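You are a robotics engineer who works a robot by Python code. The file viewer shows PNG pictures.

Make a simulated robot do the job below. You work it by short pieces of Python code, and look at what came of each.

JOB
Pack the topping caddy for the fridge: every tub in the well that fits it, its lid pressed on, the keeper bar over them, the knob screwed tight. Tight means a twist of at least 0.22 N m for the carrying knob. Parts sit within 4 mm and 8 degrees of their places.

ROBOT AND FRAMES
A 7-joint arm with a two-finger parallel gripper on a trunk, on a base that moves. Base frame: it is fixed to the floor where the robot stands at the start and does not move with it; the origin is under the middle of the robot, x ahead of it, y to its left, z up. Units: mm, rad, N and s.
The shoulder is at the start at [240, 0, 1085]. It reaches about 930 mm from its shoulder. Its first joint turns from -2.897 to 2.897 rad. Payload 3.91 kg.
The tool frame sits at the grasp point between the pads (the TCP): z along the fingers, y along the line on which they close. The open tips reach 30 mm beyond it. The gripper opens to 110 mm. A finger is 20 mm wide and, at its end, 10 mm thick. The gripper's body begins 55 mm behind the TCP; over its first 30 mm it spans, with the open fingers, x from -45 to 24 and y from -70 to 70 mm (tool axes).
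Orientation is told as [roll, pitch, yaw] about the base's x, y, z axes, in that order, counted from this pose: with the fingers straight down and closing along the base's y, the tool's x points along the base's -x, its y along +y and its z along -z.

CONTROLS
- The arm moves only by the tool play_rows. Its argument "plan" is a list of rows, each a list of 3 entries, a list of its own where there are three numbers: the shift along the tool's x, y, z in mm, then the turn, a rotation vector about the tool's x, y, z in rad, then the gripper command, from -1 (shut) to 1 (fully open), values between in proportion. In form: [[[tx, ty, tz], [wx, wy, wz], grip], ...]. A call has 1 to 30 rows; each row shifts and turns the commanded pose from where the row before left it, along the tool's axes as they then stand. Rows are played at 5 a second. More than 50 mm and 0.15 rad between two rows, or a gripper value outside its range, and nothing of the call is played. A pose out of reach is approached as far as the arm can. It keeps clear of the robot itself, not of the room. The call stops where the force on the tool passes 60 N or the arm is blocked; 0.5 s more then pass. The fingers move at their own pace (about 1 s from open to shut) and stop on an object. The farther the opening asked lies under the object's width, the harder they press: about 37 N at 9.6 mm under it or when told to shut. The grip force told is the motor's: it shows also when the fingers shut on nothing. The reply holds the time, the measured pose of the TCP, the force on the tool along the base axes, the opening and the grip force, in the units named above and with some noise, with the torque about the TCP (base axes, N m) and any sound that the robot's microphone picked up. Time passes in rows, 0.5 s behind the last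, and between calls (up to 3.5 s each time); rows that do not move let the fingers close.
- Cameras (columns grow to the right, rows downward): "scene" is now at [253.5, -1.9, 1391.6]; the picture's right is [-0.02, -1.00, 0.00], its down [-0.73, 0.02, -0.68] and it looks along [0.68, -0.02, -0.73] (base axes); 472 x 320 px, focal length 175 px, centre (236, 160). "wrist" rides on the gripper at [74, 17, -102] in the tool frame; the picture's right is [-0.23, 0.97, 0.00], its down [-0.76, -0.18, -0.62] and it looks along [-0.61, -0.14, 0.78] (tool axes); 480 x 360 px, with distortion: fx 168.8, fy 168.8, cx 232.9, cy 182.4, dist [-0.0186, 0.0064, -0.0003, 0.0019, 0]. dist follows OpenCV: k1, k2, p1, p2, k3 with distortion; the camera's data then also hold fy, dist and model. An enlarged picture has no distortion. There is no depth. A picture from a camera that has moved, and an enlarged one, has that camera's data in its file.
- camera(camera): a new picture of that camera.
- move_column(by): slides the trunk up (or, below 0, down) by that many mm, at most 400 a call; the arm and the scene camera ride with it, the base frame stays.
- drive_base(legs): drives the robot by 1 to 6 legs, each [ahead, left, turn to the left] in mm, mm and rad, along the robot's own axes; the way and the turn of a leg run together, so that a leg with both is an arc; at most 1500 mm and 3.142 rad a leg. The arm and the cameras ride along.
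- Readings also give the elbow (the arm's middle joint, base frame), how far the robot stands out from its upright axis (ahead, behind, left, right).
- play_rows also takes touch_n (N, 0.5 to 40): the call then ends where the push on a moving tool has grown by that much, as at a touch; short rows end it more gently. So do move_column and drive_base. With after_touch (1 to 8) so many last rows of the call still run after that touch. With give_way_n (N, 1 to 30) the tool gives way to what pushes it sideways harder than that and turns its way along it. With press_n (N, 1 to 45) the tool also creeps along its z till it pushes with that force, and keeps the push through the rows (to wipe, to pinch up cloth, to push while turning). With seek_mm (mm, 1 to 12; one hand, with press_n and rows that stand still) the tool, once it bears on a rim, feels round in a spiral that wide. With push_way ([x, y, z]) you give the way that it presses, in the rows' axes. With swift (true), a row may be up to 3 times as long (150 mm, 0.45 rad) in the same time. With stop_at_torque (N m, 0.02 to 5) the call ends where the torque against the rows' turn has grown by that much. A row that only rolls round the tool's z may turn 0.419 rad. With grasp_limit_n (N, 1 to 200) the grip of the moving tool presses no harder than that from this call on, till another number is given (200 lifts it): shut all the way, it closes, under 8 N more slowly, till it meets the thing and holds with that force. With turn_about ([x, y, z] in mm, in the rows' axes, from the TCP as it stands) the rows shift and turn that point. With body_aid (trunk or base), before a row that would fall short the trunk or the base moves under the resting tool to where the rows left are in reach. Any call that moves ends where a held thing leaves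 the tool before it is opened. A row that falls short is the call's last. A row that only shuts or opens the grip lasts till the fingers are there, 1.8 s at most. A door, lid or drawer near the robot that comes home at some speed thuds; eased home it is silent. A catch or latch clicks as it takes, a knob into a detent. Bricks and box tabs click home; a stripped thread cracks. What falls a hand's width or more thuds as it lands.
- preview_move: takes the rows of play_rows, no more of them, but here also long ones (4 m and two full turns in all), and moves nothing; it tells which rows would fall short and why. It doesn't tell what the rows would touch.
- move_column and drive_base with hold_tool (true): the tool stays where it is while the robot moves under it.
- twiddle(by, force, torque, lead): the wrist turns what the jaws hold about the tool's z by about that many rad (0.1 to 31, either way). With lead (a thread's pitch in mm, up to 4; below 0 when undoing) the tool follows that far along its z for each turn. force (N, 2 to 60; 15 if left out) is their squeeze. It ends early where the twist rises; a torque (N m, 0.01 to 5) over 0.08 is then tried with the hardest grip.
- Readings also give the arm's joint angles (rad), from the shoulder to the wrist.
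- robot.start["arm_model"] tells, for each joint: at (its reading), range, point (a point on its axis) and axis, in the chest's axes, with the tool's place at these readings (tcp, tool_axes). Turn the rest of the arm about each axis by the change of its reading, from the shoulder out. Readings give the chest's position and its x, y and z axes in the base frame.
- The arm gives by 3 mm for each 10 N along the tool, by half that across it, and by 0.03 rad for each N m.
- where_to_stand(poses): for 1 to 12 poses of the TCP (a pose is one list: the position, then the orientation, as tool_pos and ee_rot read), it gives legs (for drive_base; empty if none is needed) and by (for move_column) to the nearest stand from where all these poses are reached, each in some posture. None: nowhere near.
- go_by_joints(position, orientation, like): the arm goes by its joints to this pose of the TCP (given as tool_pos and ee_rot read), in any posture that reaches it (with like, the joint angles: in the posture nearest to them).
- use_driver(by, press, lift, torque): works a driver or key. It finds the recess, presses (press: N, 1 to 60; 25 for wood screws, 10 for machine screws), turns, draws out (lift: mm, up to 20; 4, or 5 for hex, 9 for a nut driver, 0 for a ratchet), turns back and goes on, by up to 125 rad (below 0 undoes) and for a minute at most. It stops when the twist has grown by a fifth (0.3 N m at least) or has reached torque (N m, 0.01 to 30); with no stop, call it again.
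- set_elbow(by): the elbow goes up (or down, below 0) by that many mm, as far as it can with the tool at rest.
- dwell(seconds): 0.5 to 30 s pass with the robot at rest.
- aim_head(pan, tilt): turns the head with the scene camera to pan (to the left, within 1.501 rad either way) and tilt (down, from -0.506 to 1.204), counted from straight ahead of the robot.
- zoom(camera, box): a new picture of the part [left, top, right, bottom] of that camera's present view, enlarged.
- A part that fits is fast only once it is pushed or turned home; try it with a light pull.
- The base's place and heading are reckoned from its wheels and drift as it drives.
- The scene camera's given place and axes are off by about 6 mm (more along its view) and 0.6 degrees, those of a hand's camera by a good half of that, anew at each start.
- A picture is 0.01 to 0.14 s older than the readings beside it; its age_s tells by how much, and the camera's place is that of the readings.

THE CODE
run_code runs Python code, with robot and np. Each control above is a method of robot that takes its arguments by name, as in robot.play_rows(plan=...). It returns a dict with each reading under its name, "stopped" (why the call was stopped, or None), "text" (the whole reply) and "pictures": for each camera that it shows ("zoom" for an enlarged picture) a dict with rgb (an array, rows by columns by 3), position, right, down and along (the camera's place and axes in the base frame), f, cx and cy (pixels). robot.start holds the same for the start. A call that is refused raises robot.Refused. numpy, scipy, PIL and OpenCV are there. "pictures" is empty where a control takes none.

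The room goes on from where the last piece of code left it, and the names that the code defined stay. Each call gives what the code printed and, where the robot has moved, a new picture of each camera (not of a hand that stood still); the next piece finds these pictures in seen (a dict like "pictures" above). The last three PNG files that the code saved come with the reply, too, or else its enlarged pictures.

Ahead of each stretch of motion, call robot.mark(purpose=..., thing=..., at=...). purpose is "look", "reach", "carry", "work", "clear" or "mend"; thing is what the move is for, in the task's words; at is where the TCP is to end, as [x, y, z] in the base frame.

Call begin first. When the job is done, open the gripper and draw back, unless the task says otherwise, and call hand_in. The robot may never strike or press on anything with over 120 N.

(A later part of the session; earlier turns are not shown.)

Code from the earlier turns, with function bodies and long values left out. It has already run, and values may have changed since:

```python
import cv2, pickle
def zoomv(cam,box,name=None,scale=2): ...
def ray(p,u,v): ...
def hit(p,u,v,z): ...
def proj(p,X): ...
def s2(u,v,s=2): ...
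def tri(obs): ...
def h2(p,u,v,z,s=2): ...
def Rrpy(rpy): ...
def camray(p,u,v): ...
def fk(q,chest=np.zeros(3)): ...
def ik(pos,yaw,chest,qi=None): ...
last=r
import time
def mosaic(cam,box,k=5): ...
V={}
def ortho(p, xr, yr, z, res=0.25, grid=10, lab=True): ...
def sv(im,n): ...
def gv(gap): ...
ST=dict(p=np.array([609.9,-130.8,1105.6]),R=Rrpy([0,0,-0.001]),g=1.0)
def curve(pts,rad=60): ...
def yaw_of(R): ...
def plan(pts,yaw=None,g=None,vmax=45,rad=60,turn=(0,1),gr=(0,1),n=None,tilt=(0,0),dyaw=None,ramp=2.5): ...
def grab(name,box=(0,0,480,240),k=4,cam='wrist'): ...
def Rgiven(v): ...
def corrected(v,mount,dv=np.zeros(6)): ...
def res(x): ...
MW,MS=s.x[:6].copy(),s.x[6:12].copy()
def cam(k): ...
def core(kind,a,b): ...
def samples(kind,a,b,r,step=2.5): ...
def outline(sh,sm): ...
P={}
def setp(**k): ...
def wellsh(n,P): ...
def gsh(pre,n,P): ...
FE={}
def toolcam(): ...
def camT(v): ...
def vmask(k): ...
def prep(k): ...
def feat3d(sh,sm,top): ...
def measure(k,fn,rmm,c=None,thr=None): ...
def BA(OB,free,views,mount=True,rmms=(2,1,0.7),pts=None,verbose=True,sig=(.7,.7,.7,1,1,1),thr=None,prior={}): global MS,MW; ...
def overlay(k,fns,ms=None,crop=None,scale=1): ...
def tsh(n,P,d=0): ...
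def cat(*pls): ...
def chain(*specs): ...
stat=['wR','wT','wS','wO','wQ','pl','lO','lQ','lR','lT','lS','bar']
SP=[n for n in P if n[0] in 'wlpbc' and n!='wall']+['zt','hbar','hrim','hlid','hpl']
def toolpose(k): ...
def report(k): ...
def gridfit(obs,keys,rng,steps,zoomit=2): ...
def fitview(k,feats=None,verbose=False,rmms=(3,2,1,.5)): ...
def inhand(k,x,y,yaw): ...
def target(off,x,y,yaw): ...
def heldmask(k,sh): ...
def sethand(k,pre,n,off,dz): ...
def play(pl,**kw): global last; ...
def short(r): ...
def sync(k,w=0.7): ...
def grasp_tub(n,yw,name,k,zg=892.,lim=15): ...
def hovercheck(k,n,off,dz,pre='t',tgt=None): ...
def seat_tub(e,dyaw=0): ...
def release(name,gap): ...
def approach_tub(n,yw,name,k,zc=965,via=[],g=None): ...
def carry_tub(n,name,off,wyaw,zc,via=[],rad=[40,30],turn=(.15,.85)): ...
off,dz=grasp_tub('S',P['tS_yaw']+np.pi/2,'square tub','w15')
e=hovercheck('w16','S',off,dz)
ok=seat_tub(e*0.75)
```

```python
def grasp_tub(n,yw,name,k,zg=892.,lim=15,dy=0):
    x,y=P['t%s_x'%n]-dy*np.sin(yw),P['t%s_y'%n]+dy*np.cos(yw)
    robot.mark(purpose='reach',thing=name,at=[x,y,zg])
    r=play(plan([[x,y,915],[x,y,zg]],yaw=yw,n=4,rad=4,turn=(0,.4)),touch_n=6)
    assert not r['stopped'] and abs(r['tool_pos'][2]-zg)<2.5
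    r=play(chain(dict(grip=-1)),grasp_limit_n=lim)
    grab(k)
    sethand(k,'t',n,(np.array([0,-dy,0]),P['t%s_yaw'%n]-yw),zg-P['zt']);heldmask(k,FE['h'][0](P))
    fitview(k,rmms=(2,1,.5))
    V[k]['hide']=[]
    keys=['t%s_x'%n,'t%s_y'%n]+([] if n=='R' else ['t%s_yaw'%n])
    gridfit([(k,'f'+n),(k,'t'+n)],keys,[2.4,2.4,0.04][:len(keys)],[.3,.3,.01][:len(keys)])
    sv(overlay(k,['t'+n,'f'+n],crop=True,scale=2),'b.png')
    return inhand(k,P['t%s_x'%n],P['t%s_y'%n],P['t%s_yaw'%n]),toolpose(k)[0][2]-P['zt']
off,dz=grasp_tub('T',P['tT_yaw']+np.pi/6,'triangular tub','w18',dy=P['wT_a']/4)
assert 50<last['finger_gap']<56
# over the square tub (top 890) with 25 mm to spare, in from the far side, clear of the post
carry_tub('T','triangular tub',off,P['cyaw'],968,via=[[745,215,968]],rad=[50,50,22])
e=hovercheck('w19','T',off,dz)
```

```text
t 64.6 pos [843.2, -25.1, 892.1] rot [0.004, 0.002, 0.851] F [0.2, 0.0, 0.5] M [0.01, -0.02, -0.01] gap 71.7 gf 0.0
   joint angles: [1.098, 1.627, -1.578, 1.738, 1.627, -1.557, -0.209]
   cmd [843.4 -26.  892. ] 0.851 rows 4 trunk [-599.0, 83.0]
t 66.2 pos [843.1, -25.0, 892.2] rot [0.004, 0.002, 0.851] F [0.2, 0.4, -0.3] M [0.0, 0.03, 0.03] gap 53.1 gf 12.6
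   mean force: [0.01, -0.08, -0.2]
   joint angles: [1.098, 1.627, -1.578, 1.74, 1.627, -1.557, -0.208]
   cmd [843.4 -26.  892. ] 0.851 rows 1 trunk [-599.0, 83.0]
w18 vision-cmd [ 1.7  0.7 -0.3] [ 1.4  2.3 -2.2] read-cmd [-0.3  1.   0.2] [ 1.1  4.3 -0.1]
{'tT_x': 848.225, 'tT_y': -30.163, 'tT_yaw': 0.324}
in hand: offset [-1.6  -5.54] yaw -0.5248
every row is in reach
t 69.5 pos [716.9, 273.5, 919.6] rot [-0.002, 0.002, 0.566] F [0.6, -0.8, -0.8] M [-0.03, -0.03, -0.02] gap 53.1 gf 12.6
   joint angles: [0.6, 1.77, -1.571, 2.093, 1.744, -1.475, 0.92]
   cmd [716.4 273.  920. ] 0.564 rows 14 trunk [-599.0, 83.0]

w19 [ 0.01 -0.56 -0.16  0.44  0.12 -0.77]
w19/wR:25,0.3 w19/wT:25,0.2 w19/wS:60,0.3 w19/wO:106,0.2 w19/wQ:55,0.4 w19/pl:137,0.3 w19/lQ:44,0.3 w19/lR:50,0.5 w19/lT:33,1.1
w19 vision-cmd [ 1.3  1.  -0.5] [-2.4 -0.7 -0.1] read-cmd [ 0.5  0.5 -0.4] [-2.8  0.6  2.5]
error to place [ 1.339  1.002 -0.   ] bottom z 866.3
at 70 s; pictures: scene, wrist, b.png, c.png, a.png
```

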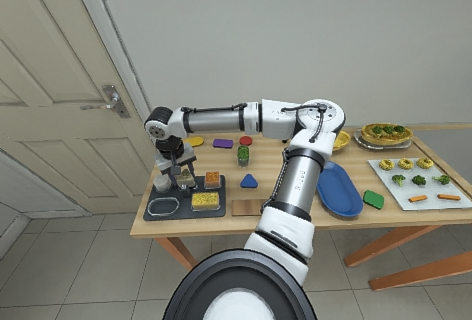

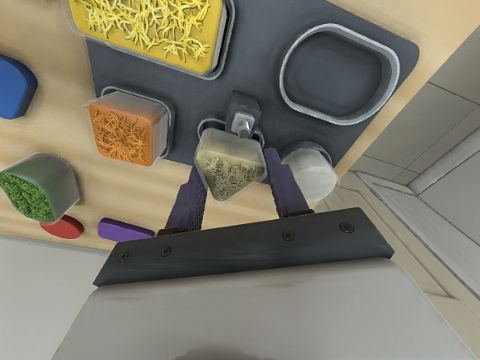

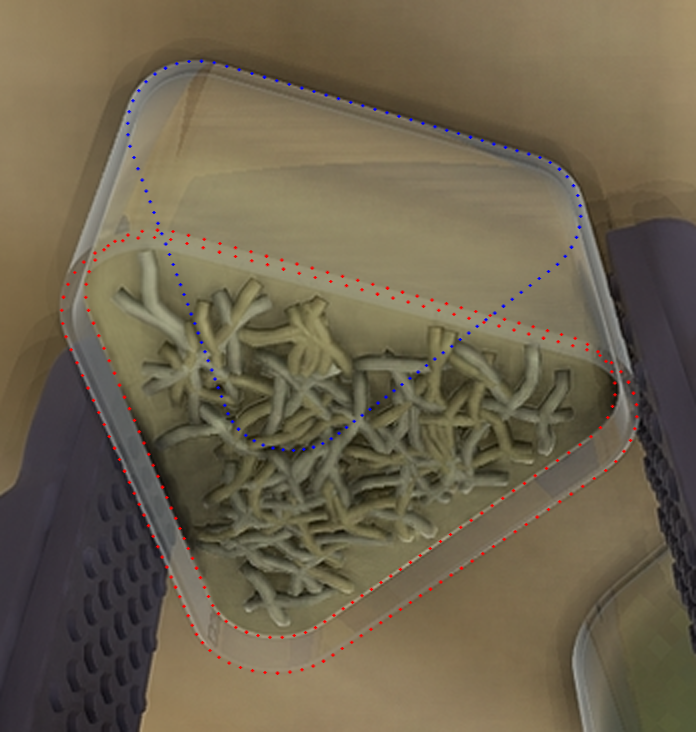

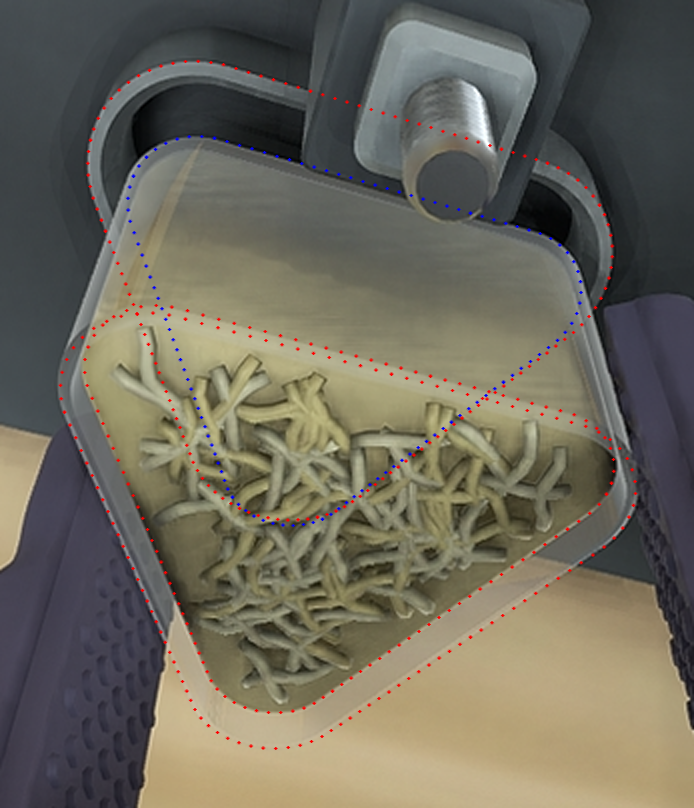

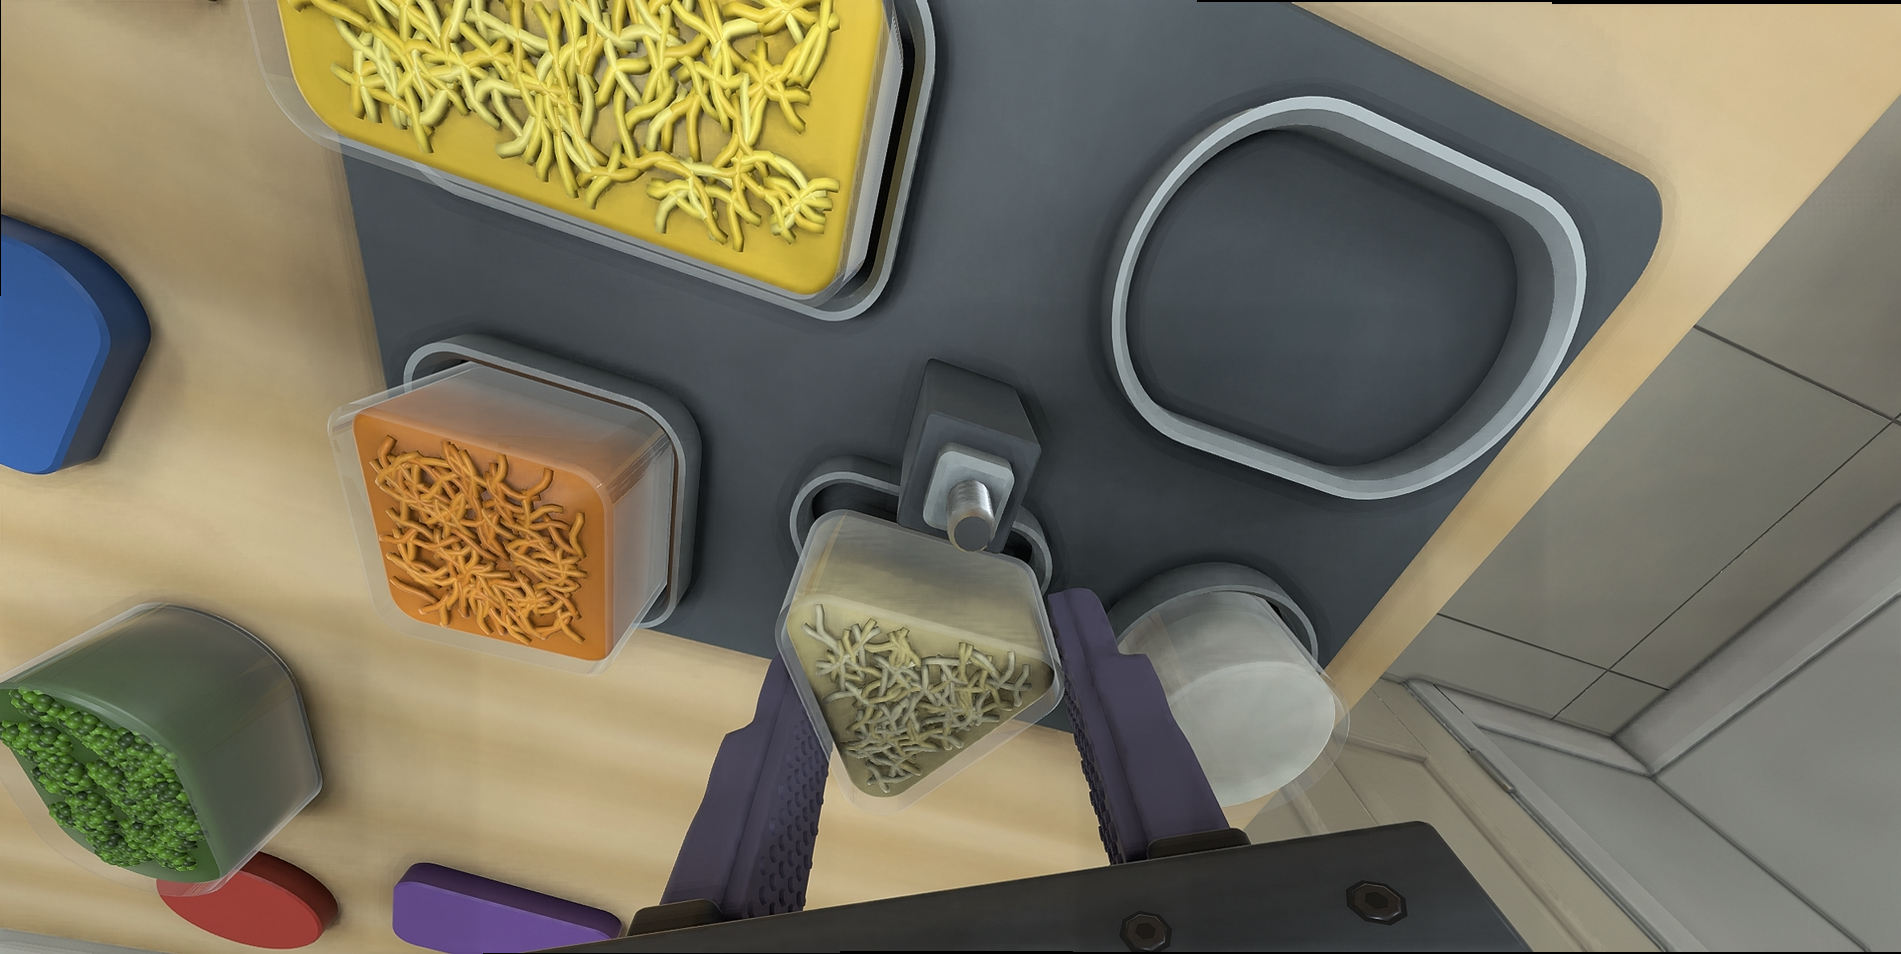

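```python
ok=seat_tub(e*0.9+[0.3,0,0])
if ok:
    release('triangular tub',71)
    approach_tub('O',P['tO_yaw']-np.pi/2,'oval tub','w20',zc=958)
```

```text
t 71.4 pos [715.4, 273.1, 899.6] rot [-0.002, 0.002, 0.566] F [0.5, -0.4, 0.8] M [0.04, 0.01, -0.04] gap 53.1 gf 12.9
   joint angles: [0.6, 1.74, -1.609, 2.103, 1.698, -1.456, 0.93]
   stopped in row 4: the force on the tool changed by as much as was asked; the commanded pose now lies on the row's line, as far along as the tool got
   cmd [715.2 272.1 899.6] 0.564 rows 4 trunk [-598.0, 84.0]
t 72.2 pos [715.4, 273.0, 899.6] rot [-0.002, 0.002, 0.566] F [-0.4, -0.6, 0.1] M [0.01, 0.0, -0.02] gap 71.0 gf 0.1
   mean force: [0.29, 0.08, 0.17]
   joint angles: [0.6, 1.74, -1.609, 2.105, 1.698, -1.456, 0.93]
   cmd [715.2 272.1 899.6] 0.564 rows 1 trunk [-598.0, 84.0]
every row is in reach
t 74.7 pos [848.8, 64.9, 920.7] rot [0.004, 0.0, -0.038] F [-0.5, 0.3, -0.5] M [0.03, -0.01, -0.03] gap 71.0 gf 0.0
   joint angles: [0.939, 1.728, -1.597, 1.766, 1.723, -1.513, 0.86]
   cmd [850.3  62.8 923. ] -0.039 rows 10 trunk [-598.0, 84.0]

w20 [ 0.03  1.64 -0.01 -0.12 -1.13 -1.37]
w20/pl:8,1.2 w20/lO:91,0.5 w20/lQ:34,0.5 w20/lR:37,0.3 w20/lT:34,0.3
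w20 vision-cmd [-0.7  2.5 -2. ] [ 2.2 -1.6 -0.4] read-cmd [-1.5  2.1 -2.3] [ 4.  -0.2  1.3]
{'tO_x': 849.873, 'tO_y': 62.37, 'tO_yaw': 1.532}
at 75 s; pictures: scene, wrist, a.png, b.png
```

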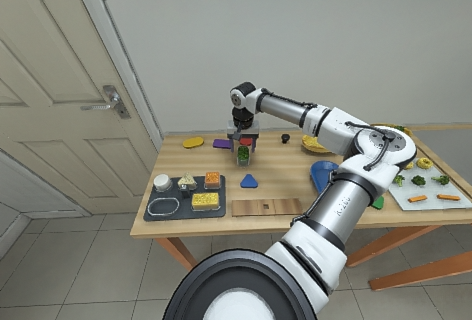

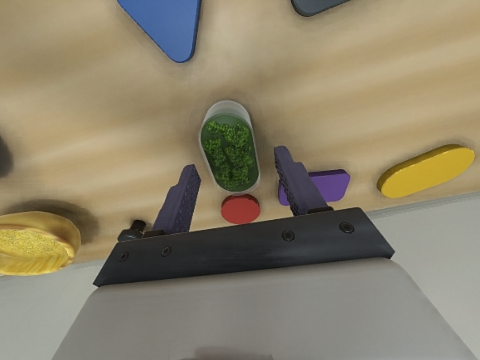

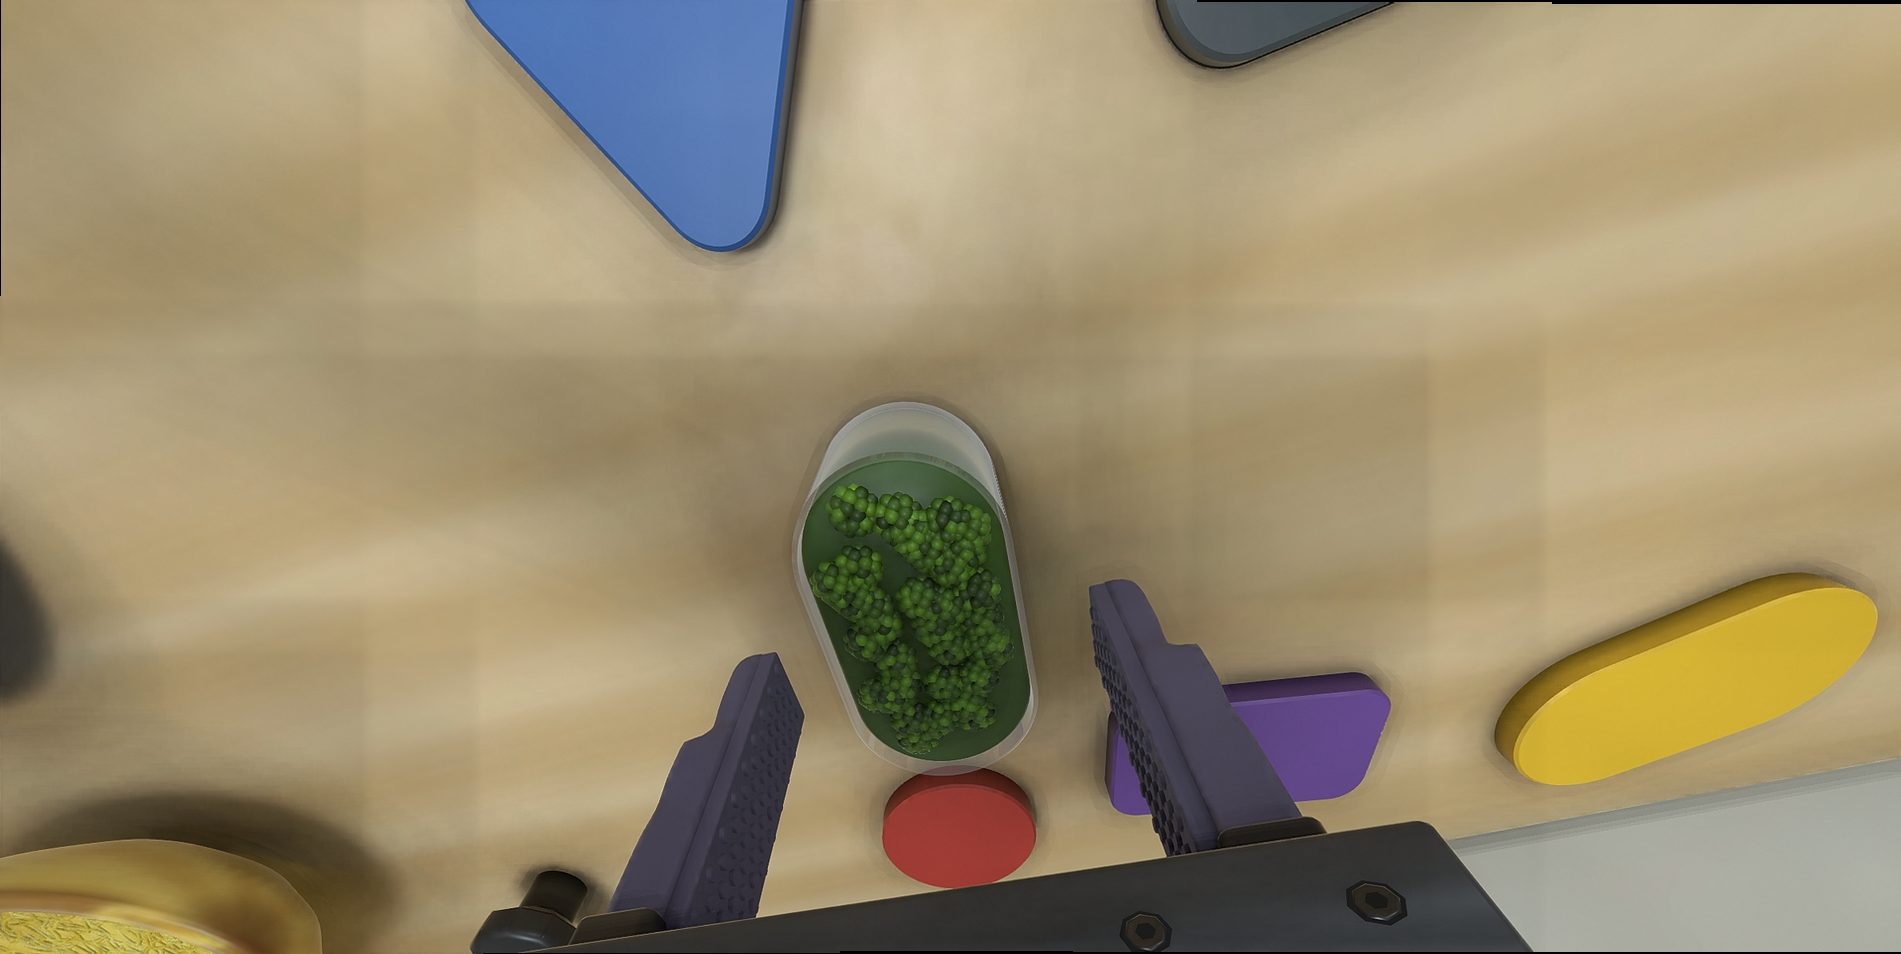

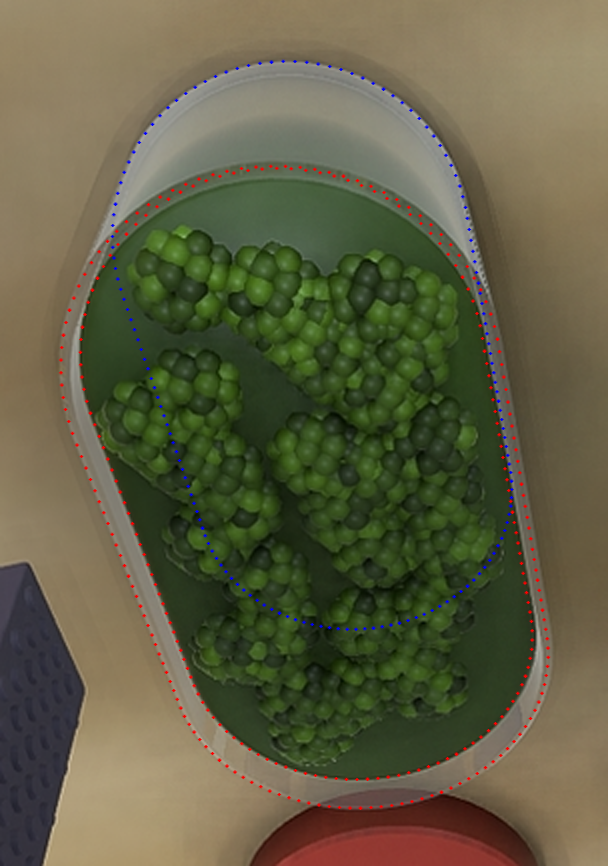

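```python
off,dz=grasp_tub('O',P['tO_yaw']-np.pi/2,'oval tub','w21')
assert 47<last['finger_gap']<53
carry_tub('O','oval tub',off,P['cyaw']+np.pi,992,rad=[70,45],turn=(.08,.88))
e=hovercheck('w22','O',off,dz,tgt=(P['wO_x'],P['wO_y'],P['cyaw']+np.pi))
```

```text
t 76.3 pos [850.0, 61.3, 892.8] rot [0.002, 0.0, -0.038] F [0.1, 0.5, 0.6] M [-0.02, -0.01, 0.02] gap 71.0 gf 0.1
   joint angles: [0.939, 1.696, -1.644, 1.77, 1.681, -1.473, 0.859]
   cmd [849.9  62.4 892. ] -0.039 rows 4 trunk [-598.0, 84.0]
t 78.0 pos [849.9, 61.3, 892.8] rot [0.002, 0.0, -0.038] F [-0.2, 0.5, 0.0] M [-0.03, -0.02, 0.0] gap 49.8 gf 13.2
   mean force: [0.08, -0.34, 0.02]
   joint angles: [0.939, 1.696, -1.644, 1.77, 1.681, -1.473, 0.86]
   cmd [849.9  62.4 892. ] -0.039 rows 1 trunk [-598.0, 84.0]
w21 vision-cmd [0.2 0.4 1.5] [ 1.  -0.1  0.1] read-cmd [ 0.  -1.1  0.8] [ 2.  -0.1  1.3]
{'tO_x': 850.073, 'tO_y': 62.97, 'tO_yaw': 1.525}
in hand: offset [-0.03  0.17] yaw 1.5641
every row is in reach
t 81.8 pos [630.7, 333.2, 919.8] rot [-0.002, 0.003, 1.61] F [-1.2, 0.1, -1.9] M [-0.05, 0.01, -0.01] gap 49.8 gf 13.1
   joint angles: [0.426, 1.726, -1.525, 2.227, 1.721, -1.517, 0.188]
   cmd [631.7 334.  920. ] 1.616 rows 17 trunk [-598.0, 84.0]

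w22 [ 1.26 -0.76 -1.33  1.19 -0.7   2.41]
w22/wR:29,0.2 w22/wT:39,0.2 w22/wS:18,0.2 w22/wO:36,0.2 w22/wQ:31,0.0 w22/pl:92,0.2 w22/lO:19,0.2
w22 vision-cmd [ 0.7 -1.4  0.2] [-3.9 -3.6 -5.2] read-cmd [-1.  -0.8 -0.2] [-2.9 -2.1 -6.3]
error to place [ 0.736 -1.404 -0.005] bottom z 865.3
at 82 s; pictures: scene, wrist, b.png, c.png, a.png
```

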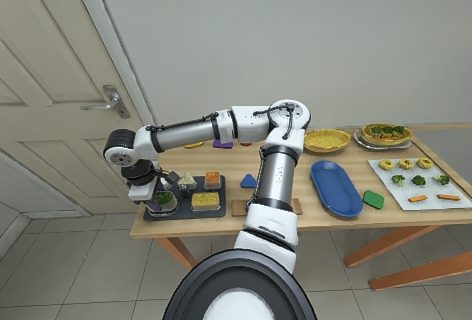

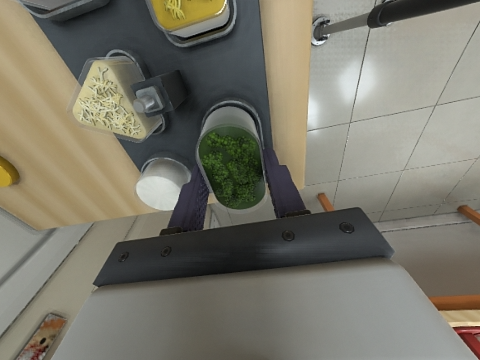

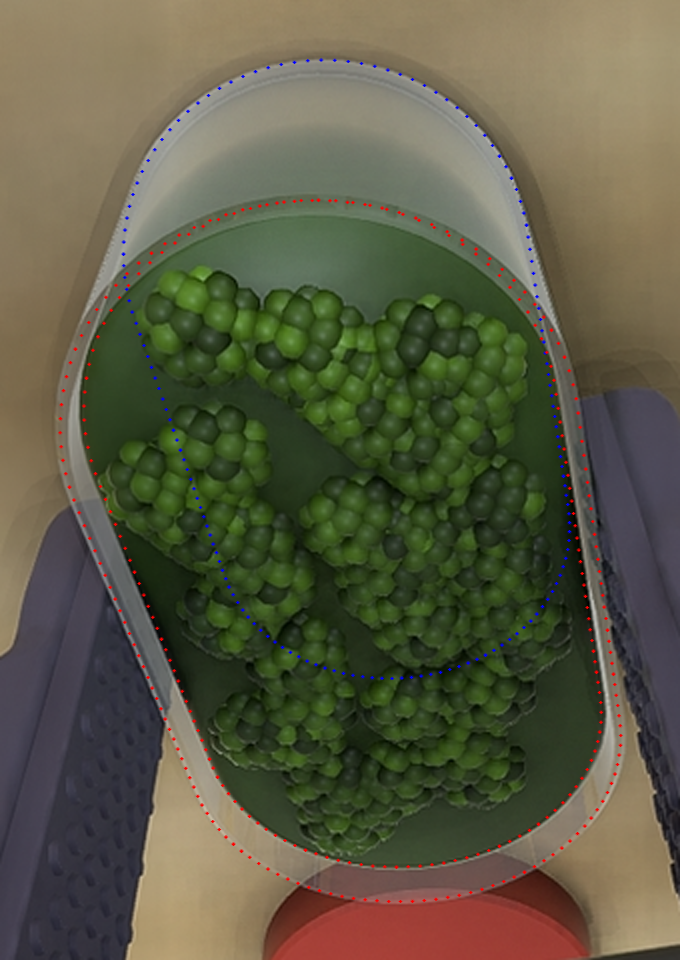

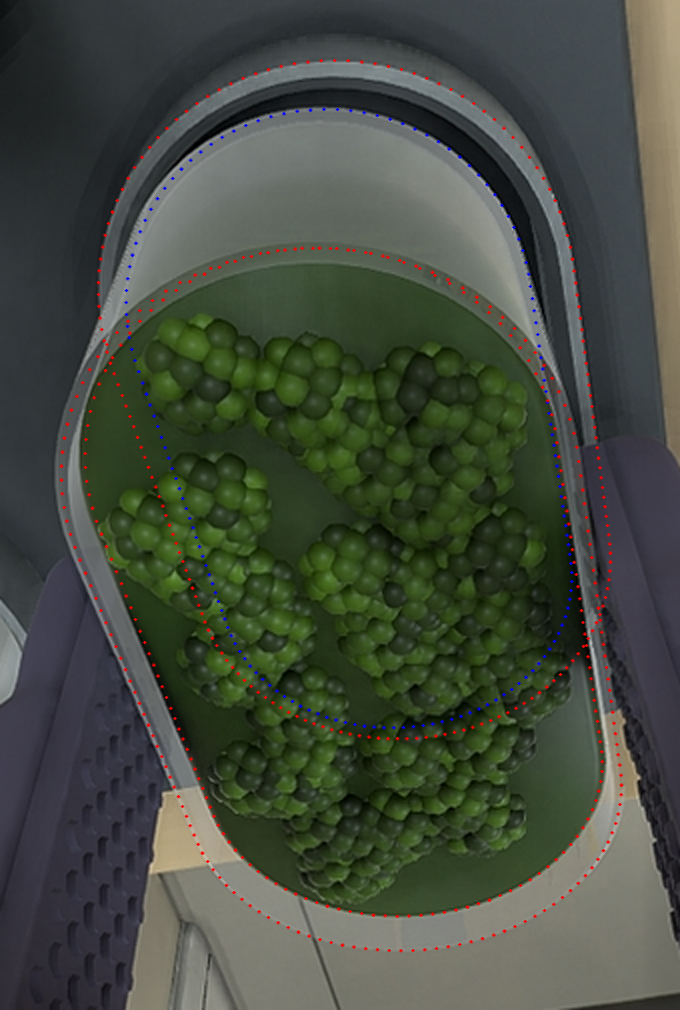

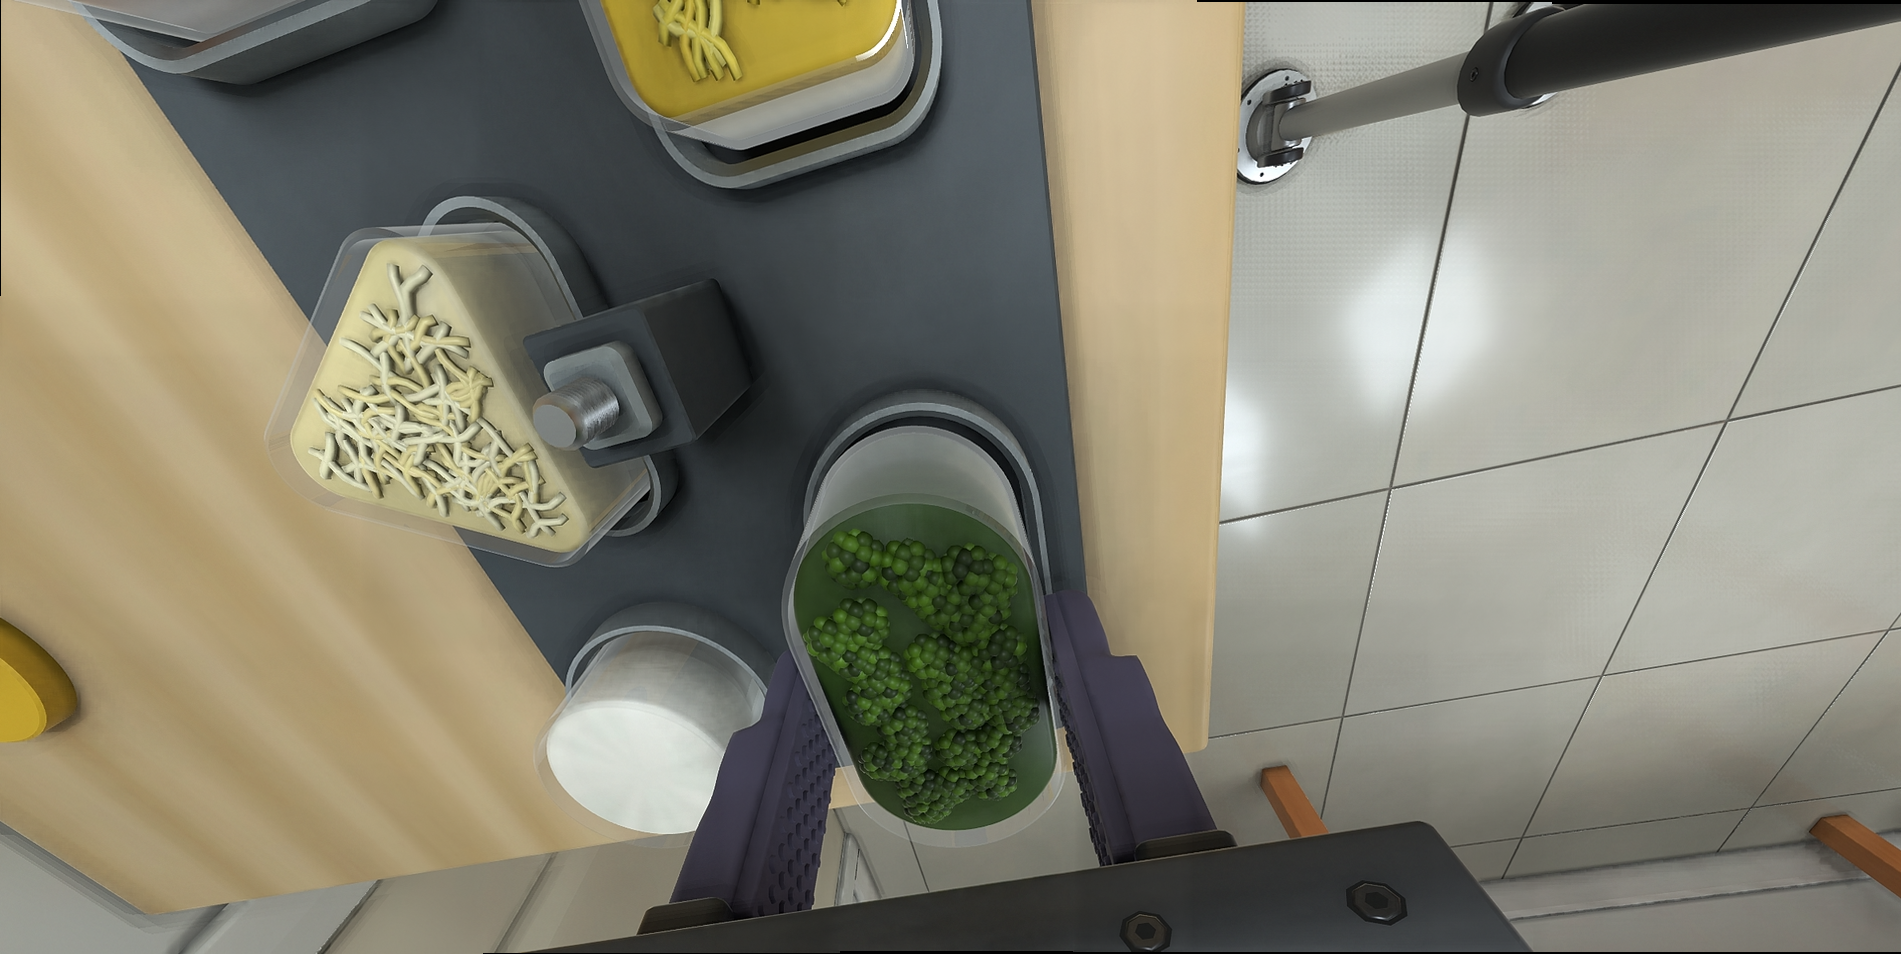

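```python
ok=seat_tub(e*0.85+[0.2,0,0])
if ok:
    release('oval tub',72)
    sv(grab('w23')['rgb'],'a.png')
    V['s23']=mosaic('scene',[100,60,300,230],3)
    sv(V['s23']['rgb'],'b.png')
    sv(mosaic('scene',[0,100,160,260],3)['rgb'],'c.png')
```

```text
t 83.6 pos [631.5, 333.4, 901.8] rot [-0.002, 0.001, 1.61] F [-0.2, -0.9, 0.1] M [0.03, 0.06, 0.0] gap 49.8 gf 13.0
   joint angles: [0.419, 1.698, -1.569, 2.231, 1.672, -1.497, 0.195]
   stopped in row 4: the force on the tool changed by as much as was asked; the commanded pose now lies on the row's line, as far along as the tool got
   cmd [631.2 335.2 901.7] 1.616 rows 4 trunk [-599.0, 83.0]
t 84.3 pos [631.5, 333.4, 901.7] rot [-0.002, 0.001, 1.61] F [-1.0, 1.4, 0.1] M [0.02, 0.01, -0.03] gap 71.8 gf 0.1
   mean force: [-0.2, 0.02, 0.28]
   joint angles: [0.419, 1.698, -1.569, 2.231, 1.672, -1.497, 0.195]
   cmd [631.2 335.2 901.7] 1.616 rows 1 trunk [-599.0, 83.0]
at 84 s; pictures: scene, wrist, a.png, b.png, c.png
```

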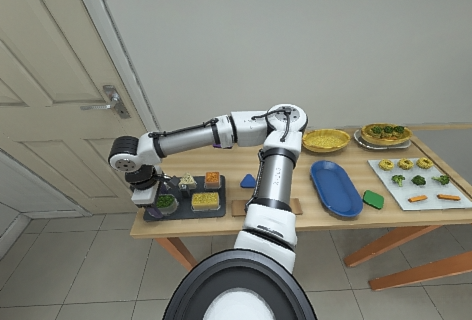

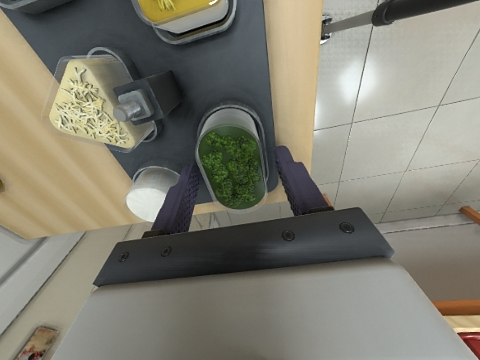

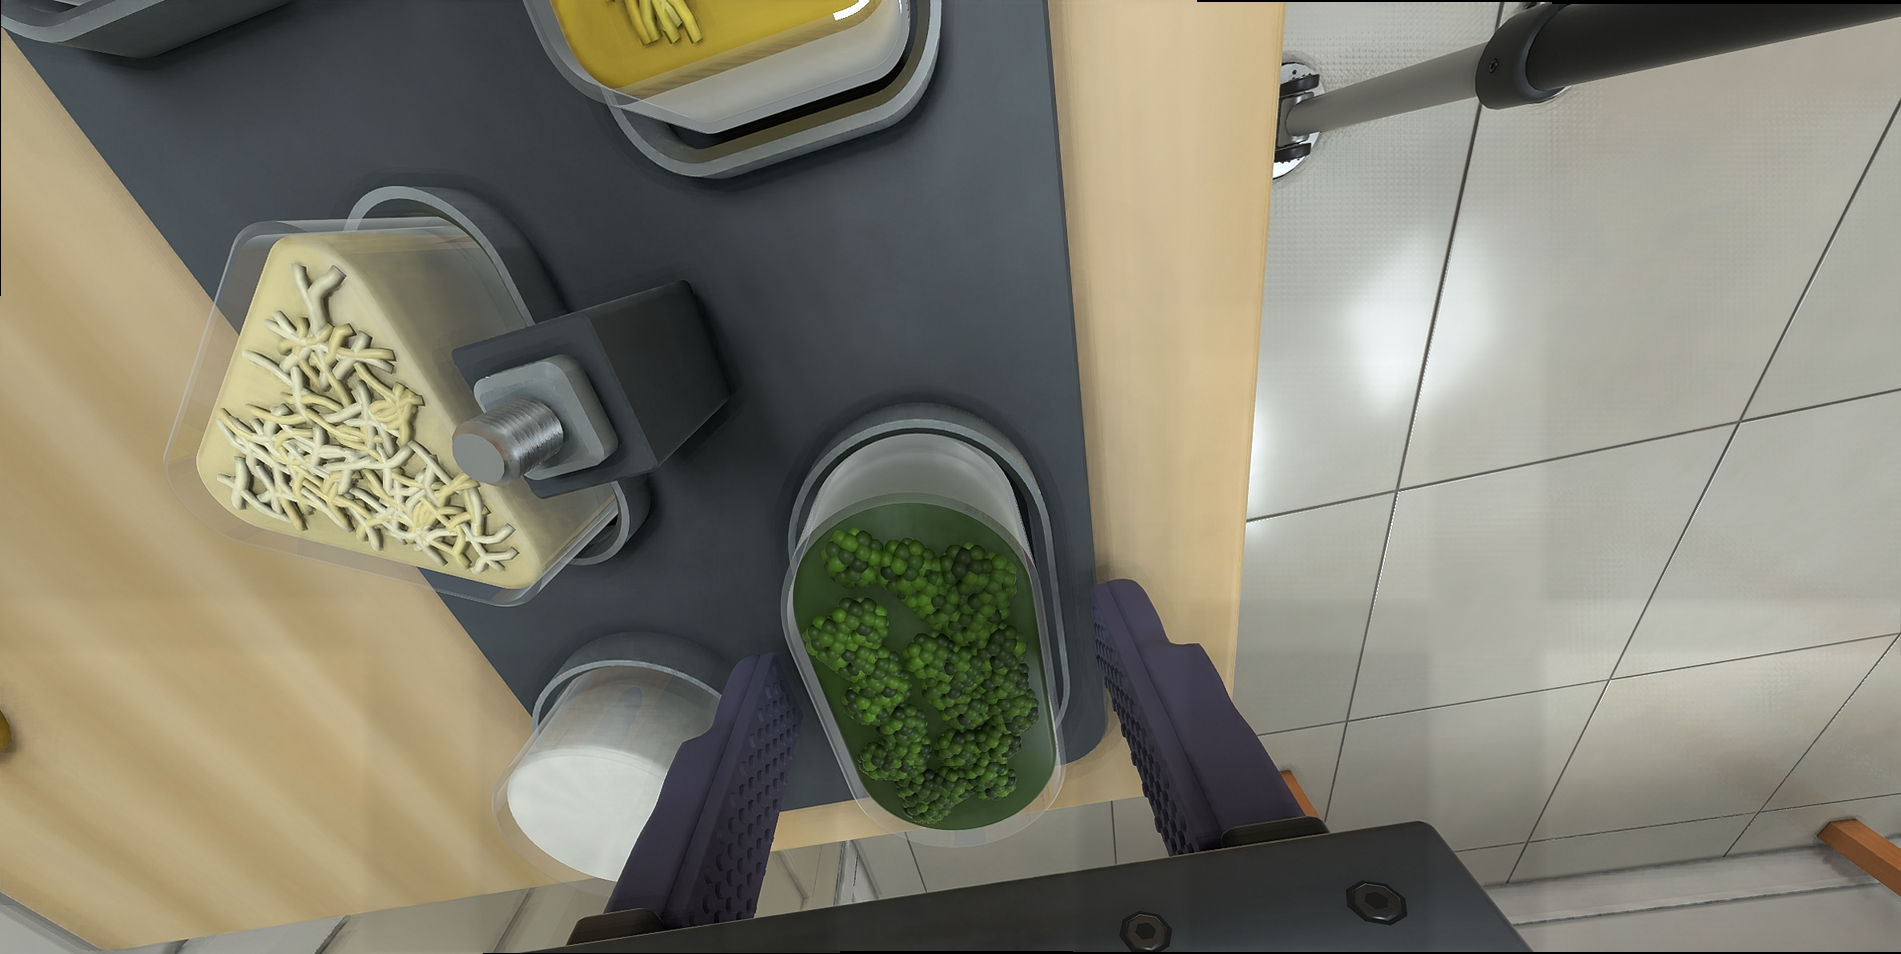

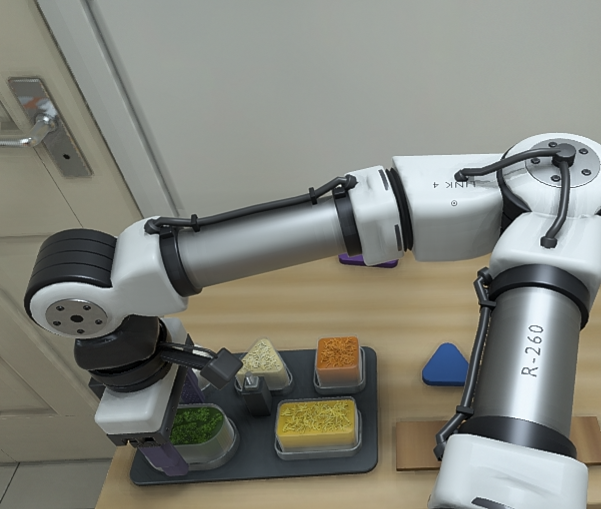

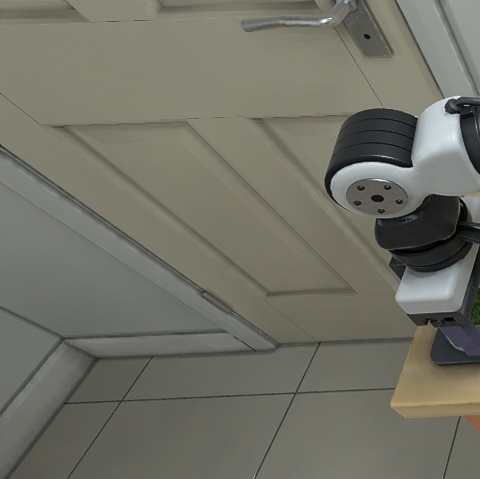

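```python
V['sx']=mosaic('scene',[0,100,160,260],3);c=cam('sx')
print([hit(c,u,v,0).round() for u,v in[(95,358),(255,351),(280,346),(400,339)]])
c=cam('s1');print('table far edge',[hit(c,u,v,P['zt']).round() for u,v in[(183,64),(600,48),(950,35)]])
fitview('w23',verbose=False)
ws=['w1','w2','w3','w5','w6','w7','w8','w11','w12','w13','w14','w15','w16','w17','w18','w19','w20','w21','w22']
OBS=[(k,f) for k in ['s1']+ws for f in stat]
t=time.time()
PB=dict(P);MWB=MW.copy()
ms=BA(OBS,SP,ws,rmms=(0.6,),verbose=False)
print(time.time()-t)
print({n:round(P[n]-PB[n],2) for n in SP if abs(P[n]-PB[n])>(0.003 if 'yaw' in n else 0.2)})
print(MW.round(2),toolcam()[0].round(2),P['zt'],P['hlid'],P['hbar'],P['hpl'])
for k in ws[1:]: report(k)
```

```text
[array([ 994., 1809.,    0.]), array([1005., 1370.,    0.]), array([1018., 1308.,    0.]), array([1032.,  976.,    0.])]
table far edge [array([1018.,  435.,  838.]), array([1027.,   98.,  838.]), array([1034., -187.,  838.])]
w23 vision-cmd [ 1.2 -1.5 -0.8] [-1.6 -3.1 -5.4] read-cmd [ 0.3 -1.8  0. ] [-0.9 -2.  -6.3]
60.391363859176636
{'wR_x': np.float64(-0.29), 'wR_y': np.float64(-0.45), 'wT_x': np.float64(-0.42), 'wT_y': np.float64(-0.59), 'wS_x': np.float64(-0.59), 'wS_y': np.float64(-0.72), 'wO_x': np.float64(-0.48), 'wO_y': np.float64(-0.31), 'wQ_x': np.float64(-0.69), 'wQ_y': np.float64(-0.5), 'pl_x': np.float64(-0.52), 'pl_y': np.float64(-0.44), 'bar_x': np.float64(-1.05), 'bar_y': np.float64(-0.81), 'lO_y': np.float64(-0.88), 'lO_yaw': np.float64(-0.0), 'lQ_x': np.float64(-0.26), 'lQ_y': np.float64(-1.23), 'lQ_a': np.float64(-0.87), 'lQ_b': np.float64(-0.28), 'lQ_r': np.float64(0.91), 'lR_x': np.float64(-0.29), 'lR_y': np.float64(-1.31), 'lT_x': np.float64(-0.64), 'lT_y': np.float64(-0.9), 'lS_x': np.float64(-1.41), 'lS_y': np.float64(-1.56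), 'hbar': np.float64(0.61), 'hrim': np.float64(0.29)}
[-1.12 -6.98 -3.87  2.46 -2.97  1.82] [  81.92   17.69 -100.68] 838.4422905787377 10.283605437811495 7.293722492347227 6.747874262736086
w2 vision-cmd [ 1.5  0.8 -0.3] [-2.3 -2.4  2.3] read-cmd [-0.1  1.4 -1.1] [-0.9 -0.5  3. ]
w3 vision-cmd [ 0.4  1.2 -0.4] [-3.8 -4.7  2.3] read-cmd [0.7 1.7 0.1] [-1.8 -4.1  2. ]
w5 vision-cmd [0.6 0.9 2.6] [ 0.9 -0.6  1.3] read-cmd [0.1 1.1 2.8] [2.9 1.2 1.9]
w6 vision-cmd [ 0.6  1.1 -0.7] [-0.5 -2.8  1.7] read-cmd [ 0.1  1.7 -0.7] [-0.9 -2.1  1.9]
w7 vision-cmd [-0.2 -0.1 -0.2] [-1.3 -1.9 -1.3] read-cmd [-0.1 -0.3  0.4] [-0.9 -2.1 -1.3]
w8 vision-cmd [-0.1 -0.1 -0.2] [-0.6 -0.3 -1.4] read-cmd [-0.6 -0.4 -0.3] [1.  1.  0.7]
w11 vision-cmd [-0.1 -0.8 -1. ] [ 1.1  0.4 -0.4] read-cmd [-1.9  0.5 -0.5] [2.  0.1 0.7]
w12 vision-cmd [-1.3 -0.2 -0.3] [ 1.5 -2.3 -0.7] read-cmd [-1.9  0.2  0.1] [ 2.  -0.9 -0.3]
w13 vision-cmd [-0.6  0.6 -1.3] [ 1.7 -1.4 -0.2] read-cmd [-2.   1.1  0. ] [ 2.  -0.9 -0.3]
w14 vision-cmd [-1.5 -1.  -1. ] [-1.1 -1.9 -3.3] read-cmd [-2.8  0.2 -0.5] [-1.   0.1 -2.9]
w15 vision-cmd [-0.6  0.8 -1.4] [-1.  -2.5 -3.4] read-cmd [-1.4  0.9 -0.9] [-1.   0.1 -2.9]
w16 vision-cmd [-1.5  2.  -2.4] [ 4.3 -0.7 -2.1] read-cmd [-2.7  2.1 -2.3] [ 6.   0.2 -2.9]
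w17 vision-cmd [-2.2  0.2  0.6] [1.6 3.9 0.7] read-cmd [-3.3  0.7  0.9] [1.1 4.3 3.2]
w18 vision-cmd [ 1.5 -0.1 -0.4] [ 0.7  1.4 -1.9] read-cmd [-0.3  1.   0.2] [ 1.1  4.3 -0.1]
w19 vision-cmd [ 1.4  0.9 -0.8] [-2.4 -0.1 -0.2] read-cmd [ 0.5  0.5 -0.4] [-2.8  0.6  2.5]
w20 vision-cmd [-0.4  1.5 -2.5] [ 2.5 -0.8 -0.2] read-cmd [-1.5  2.1 -2.3] [ 4.  -0.2  1.3]
w21 vision-cmd [ 0.5 -0.5  0.8] [1.4 0.2 0.1] read-cmd [ 0.  -1.1  0.8] [ 2.  -0.1  1.3]
w22 vision-cmd [ 0.1 -1.   0.1] [-5.2 -2.7 -6.1] read-cmd [-1.  -0.8 -0.2] [-2.9 -2.1 -6.3]
at 84 s; pictures: 439_zoom.png, 440_zoom.png, 441_zoom.png
```

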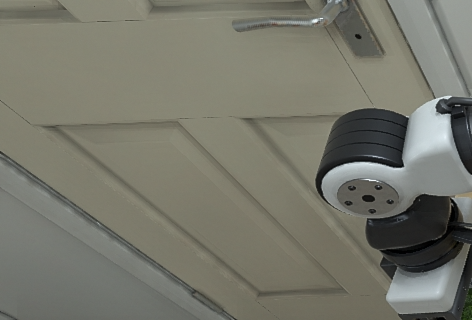

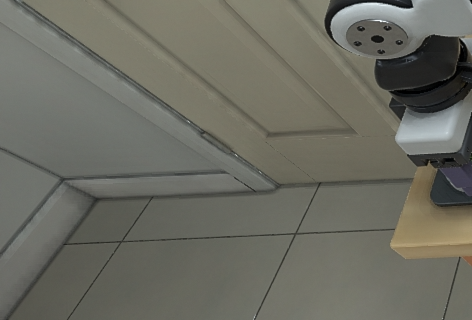

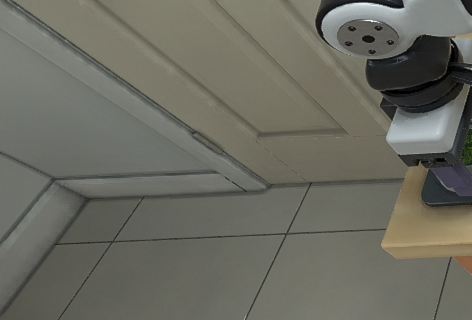

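```python
c=cam('s1')
def hitx(c,u,v,x):
    d=ray(c,u,v);o=np.array(c['position']);return o+d*(x-o[0])/d[0]
print([(hitx(c,u,v,586)-[610.8,-130,1105]).round() for u,v in[(1148,125),(1140,108),(1172,72),(1160,55)]])
# render views rectified on to vertical planes x=const: wall features coincide at the right x
def wallortho(c,x,yr=(350,800),zr=(500,1100),res=1.):
    ys=np.arange(yr[1],yr[0],-res);zs=np.arange(zr[1],zr[0],-res);Z,Y=np.meshgrid(zs,ys,indexing='ij')
    X=np.c_[x-0.026*(Y.ravel()-287),Y.ravel(),Z.ravel()];uv=proj(c,X).astype(np.float32)-.5
    return cv2.remap(c['rgb'],uv[:,0].reshape(Y.shape),uv[:,1].reshape(Y.shape),cv2.INTER_LINEAR)
V['sy']=mosaic('scene',[40,20,200,180],3)
sv(np.hstack([wallortho(cam(k),1045,(400,750),(200,1100)) for k in('sy','s1','w3','w6','w13')]),'a.png')
```

```text
[array([-25.,  56.,  57.]), array([-25.,  61.,  64.]), array([-25.,  56.,  78.]), array([-25.,  62.,  84.])]
at 84 s; pictures: a.png
```

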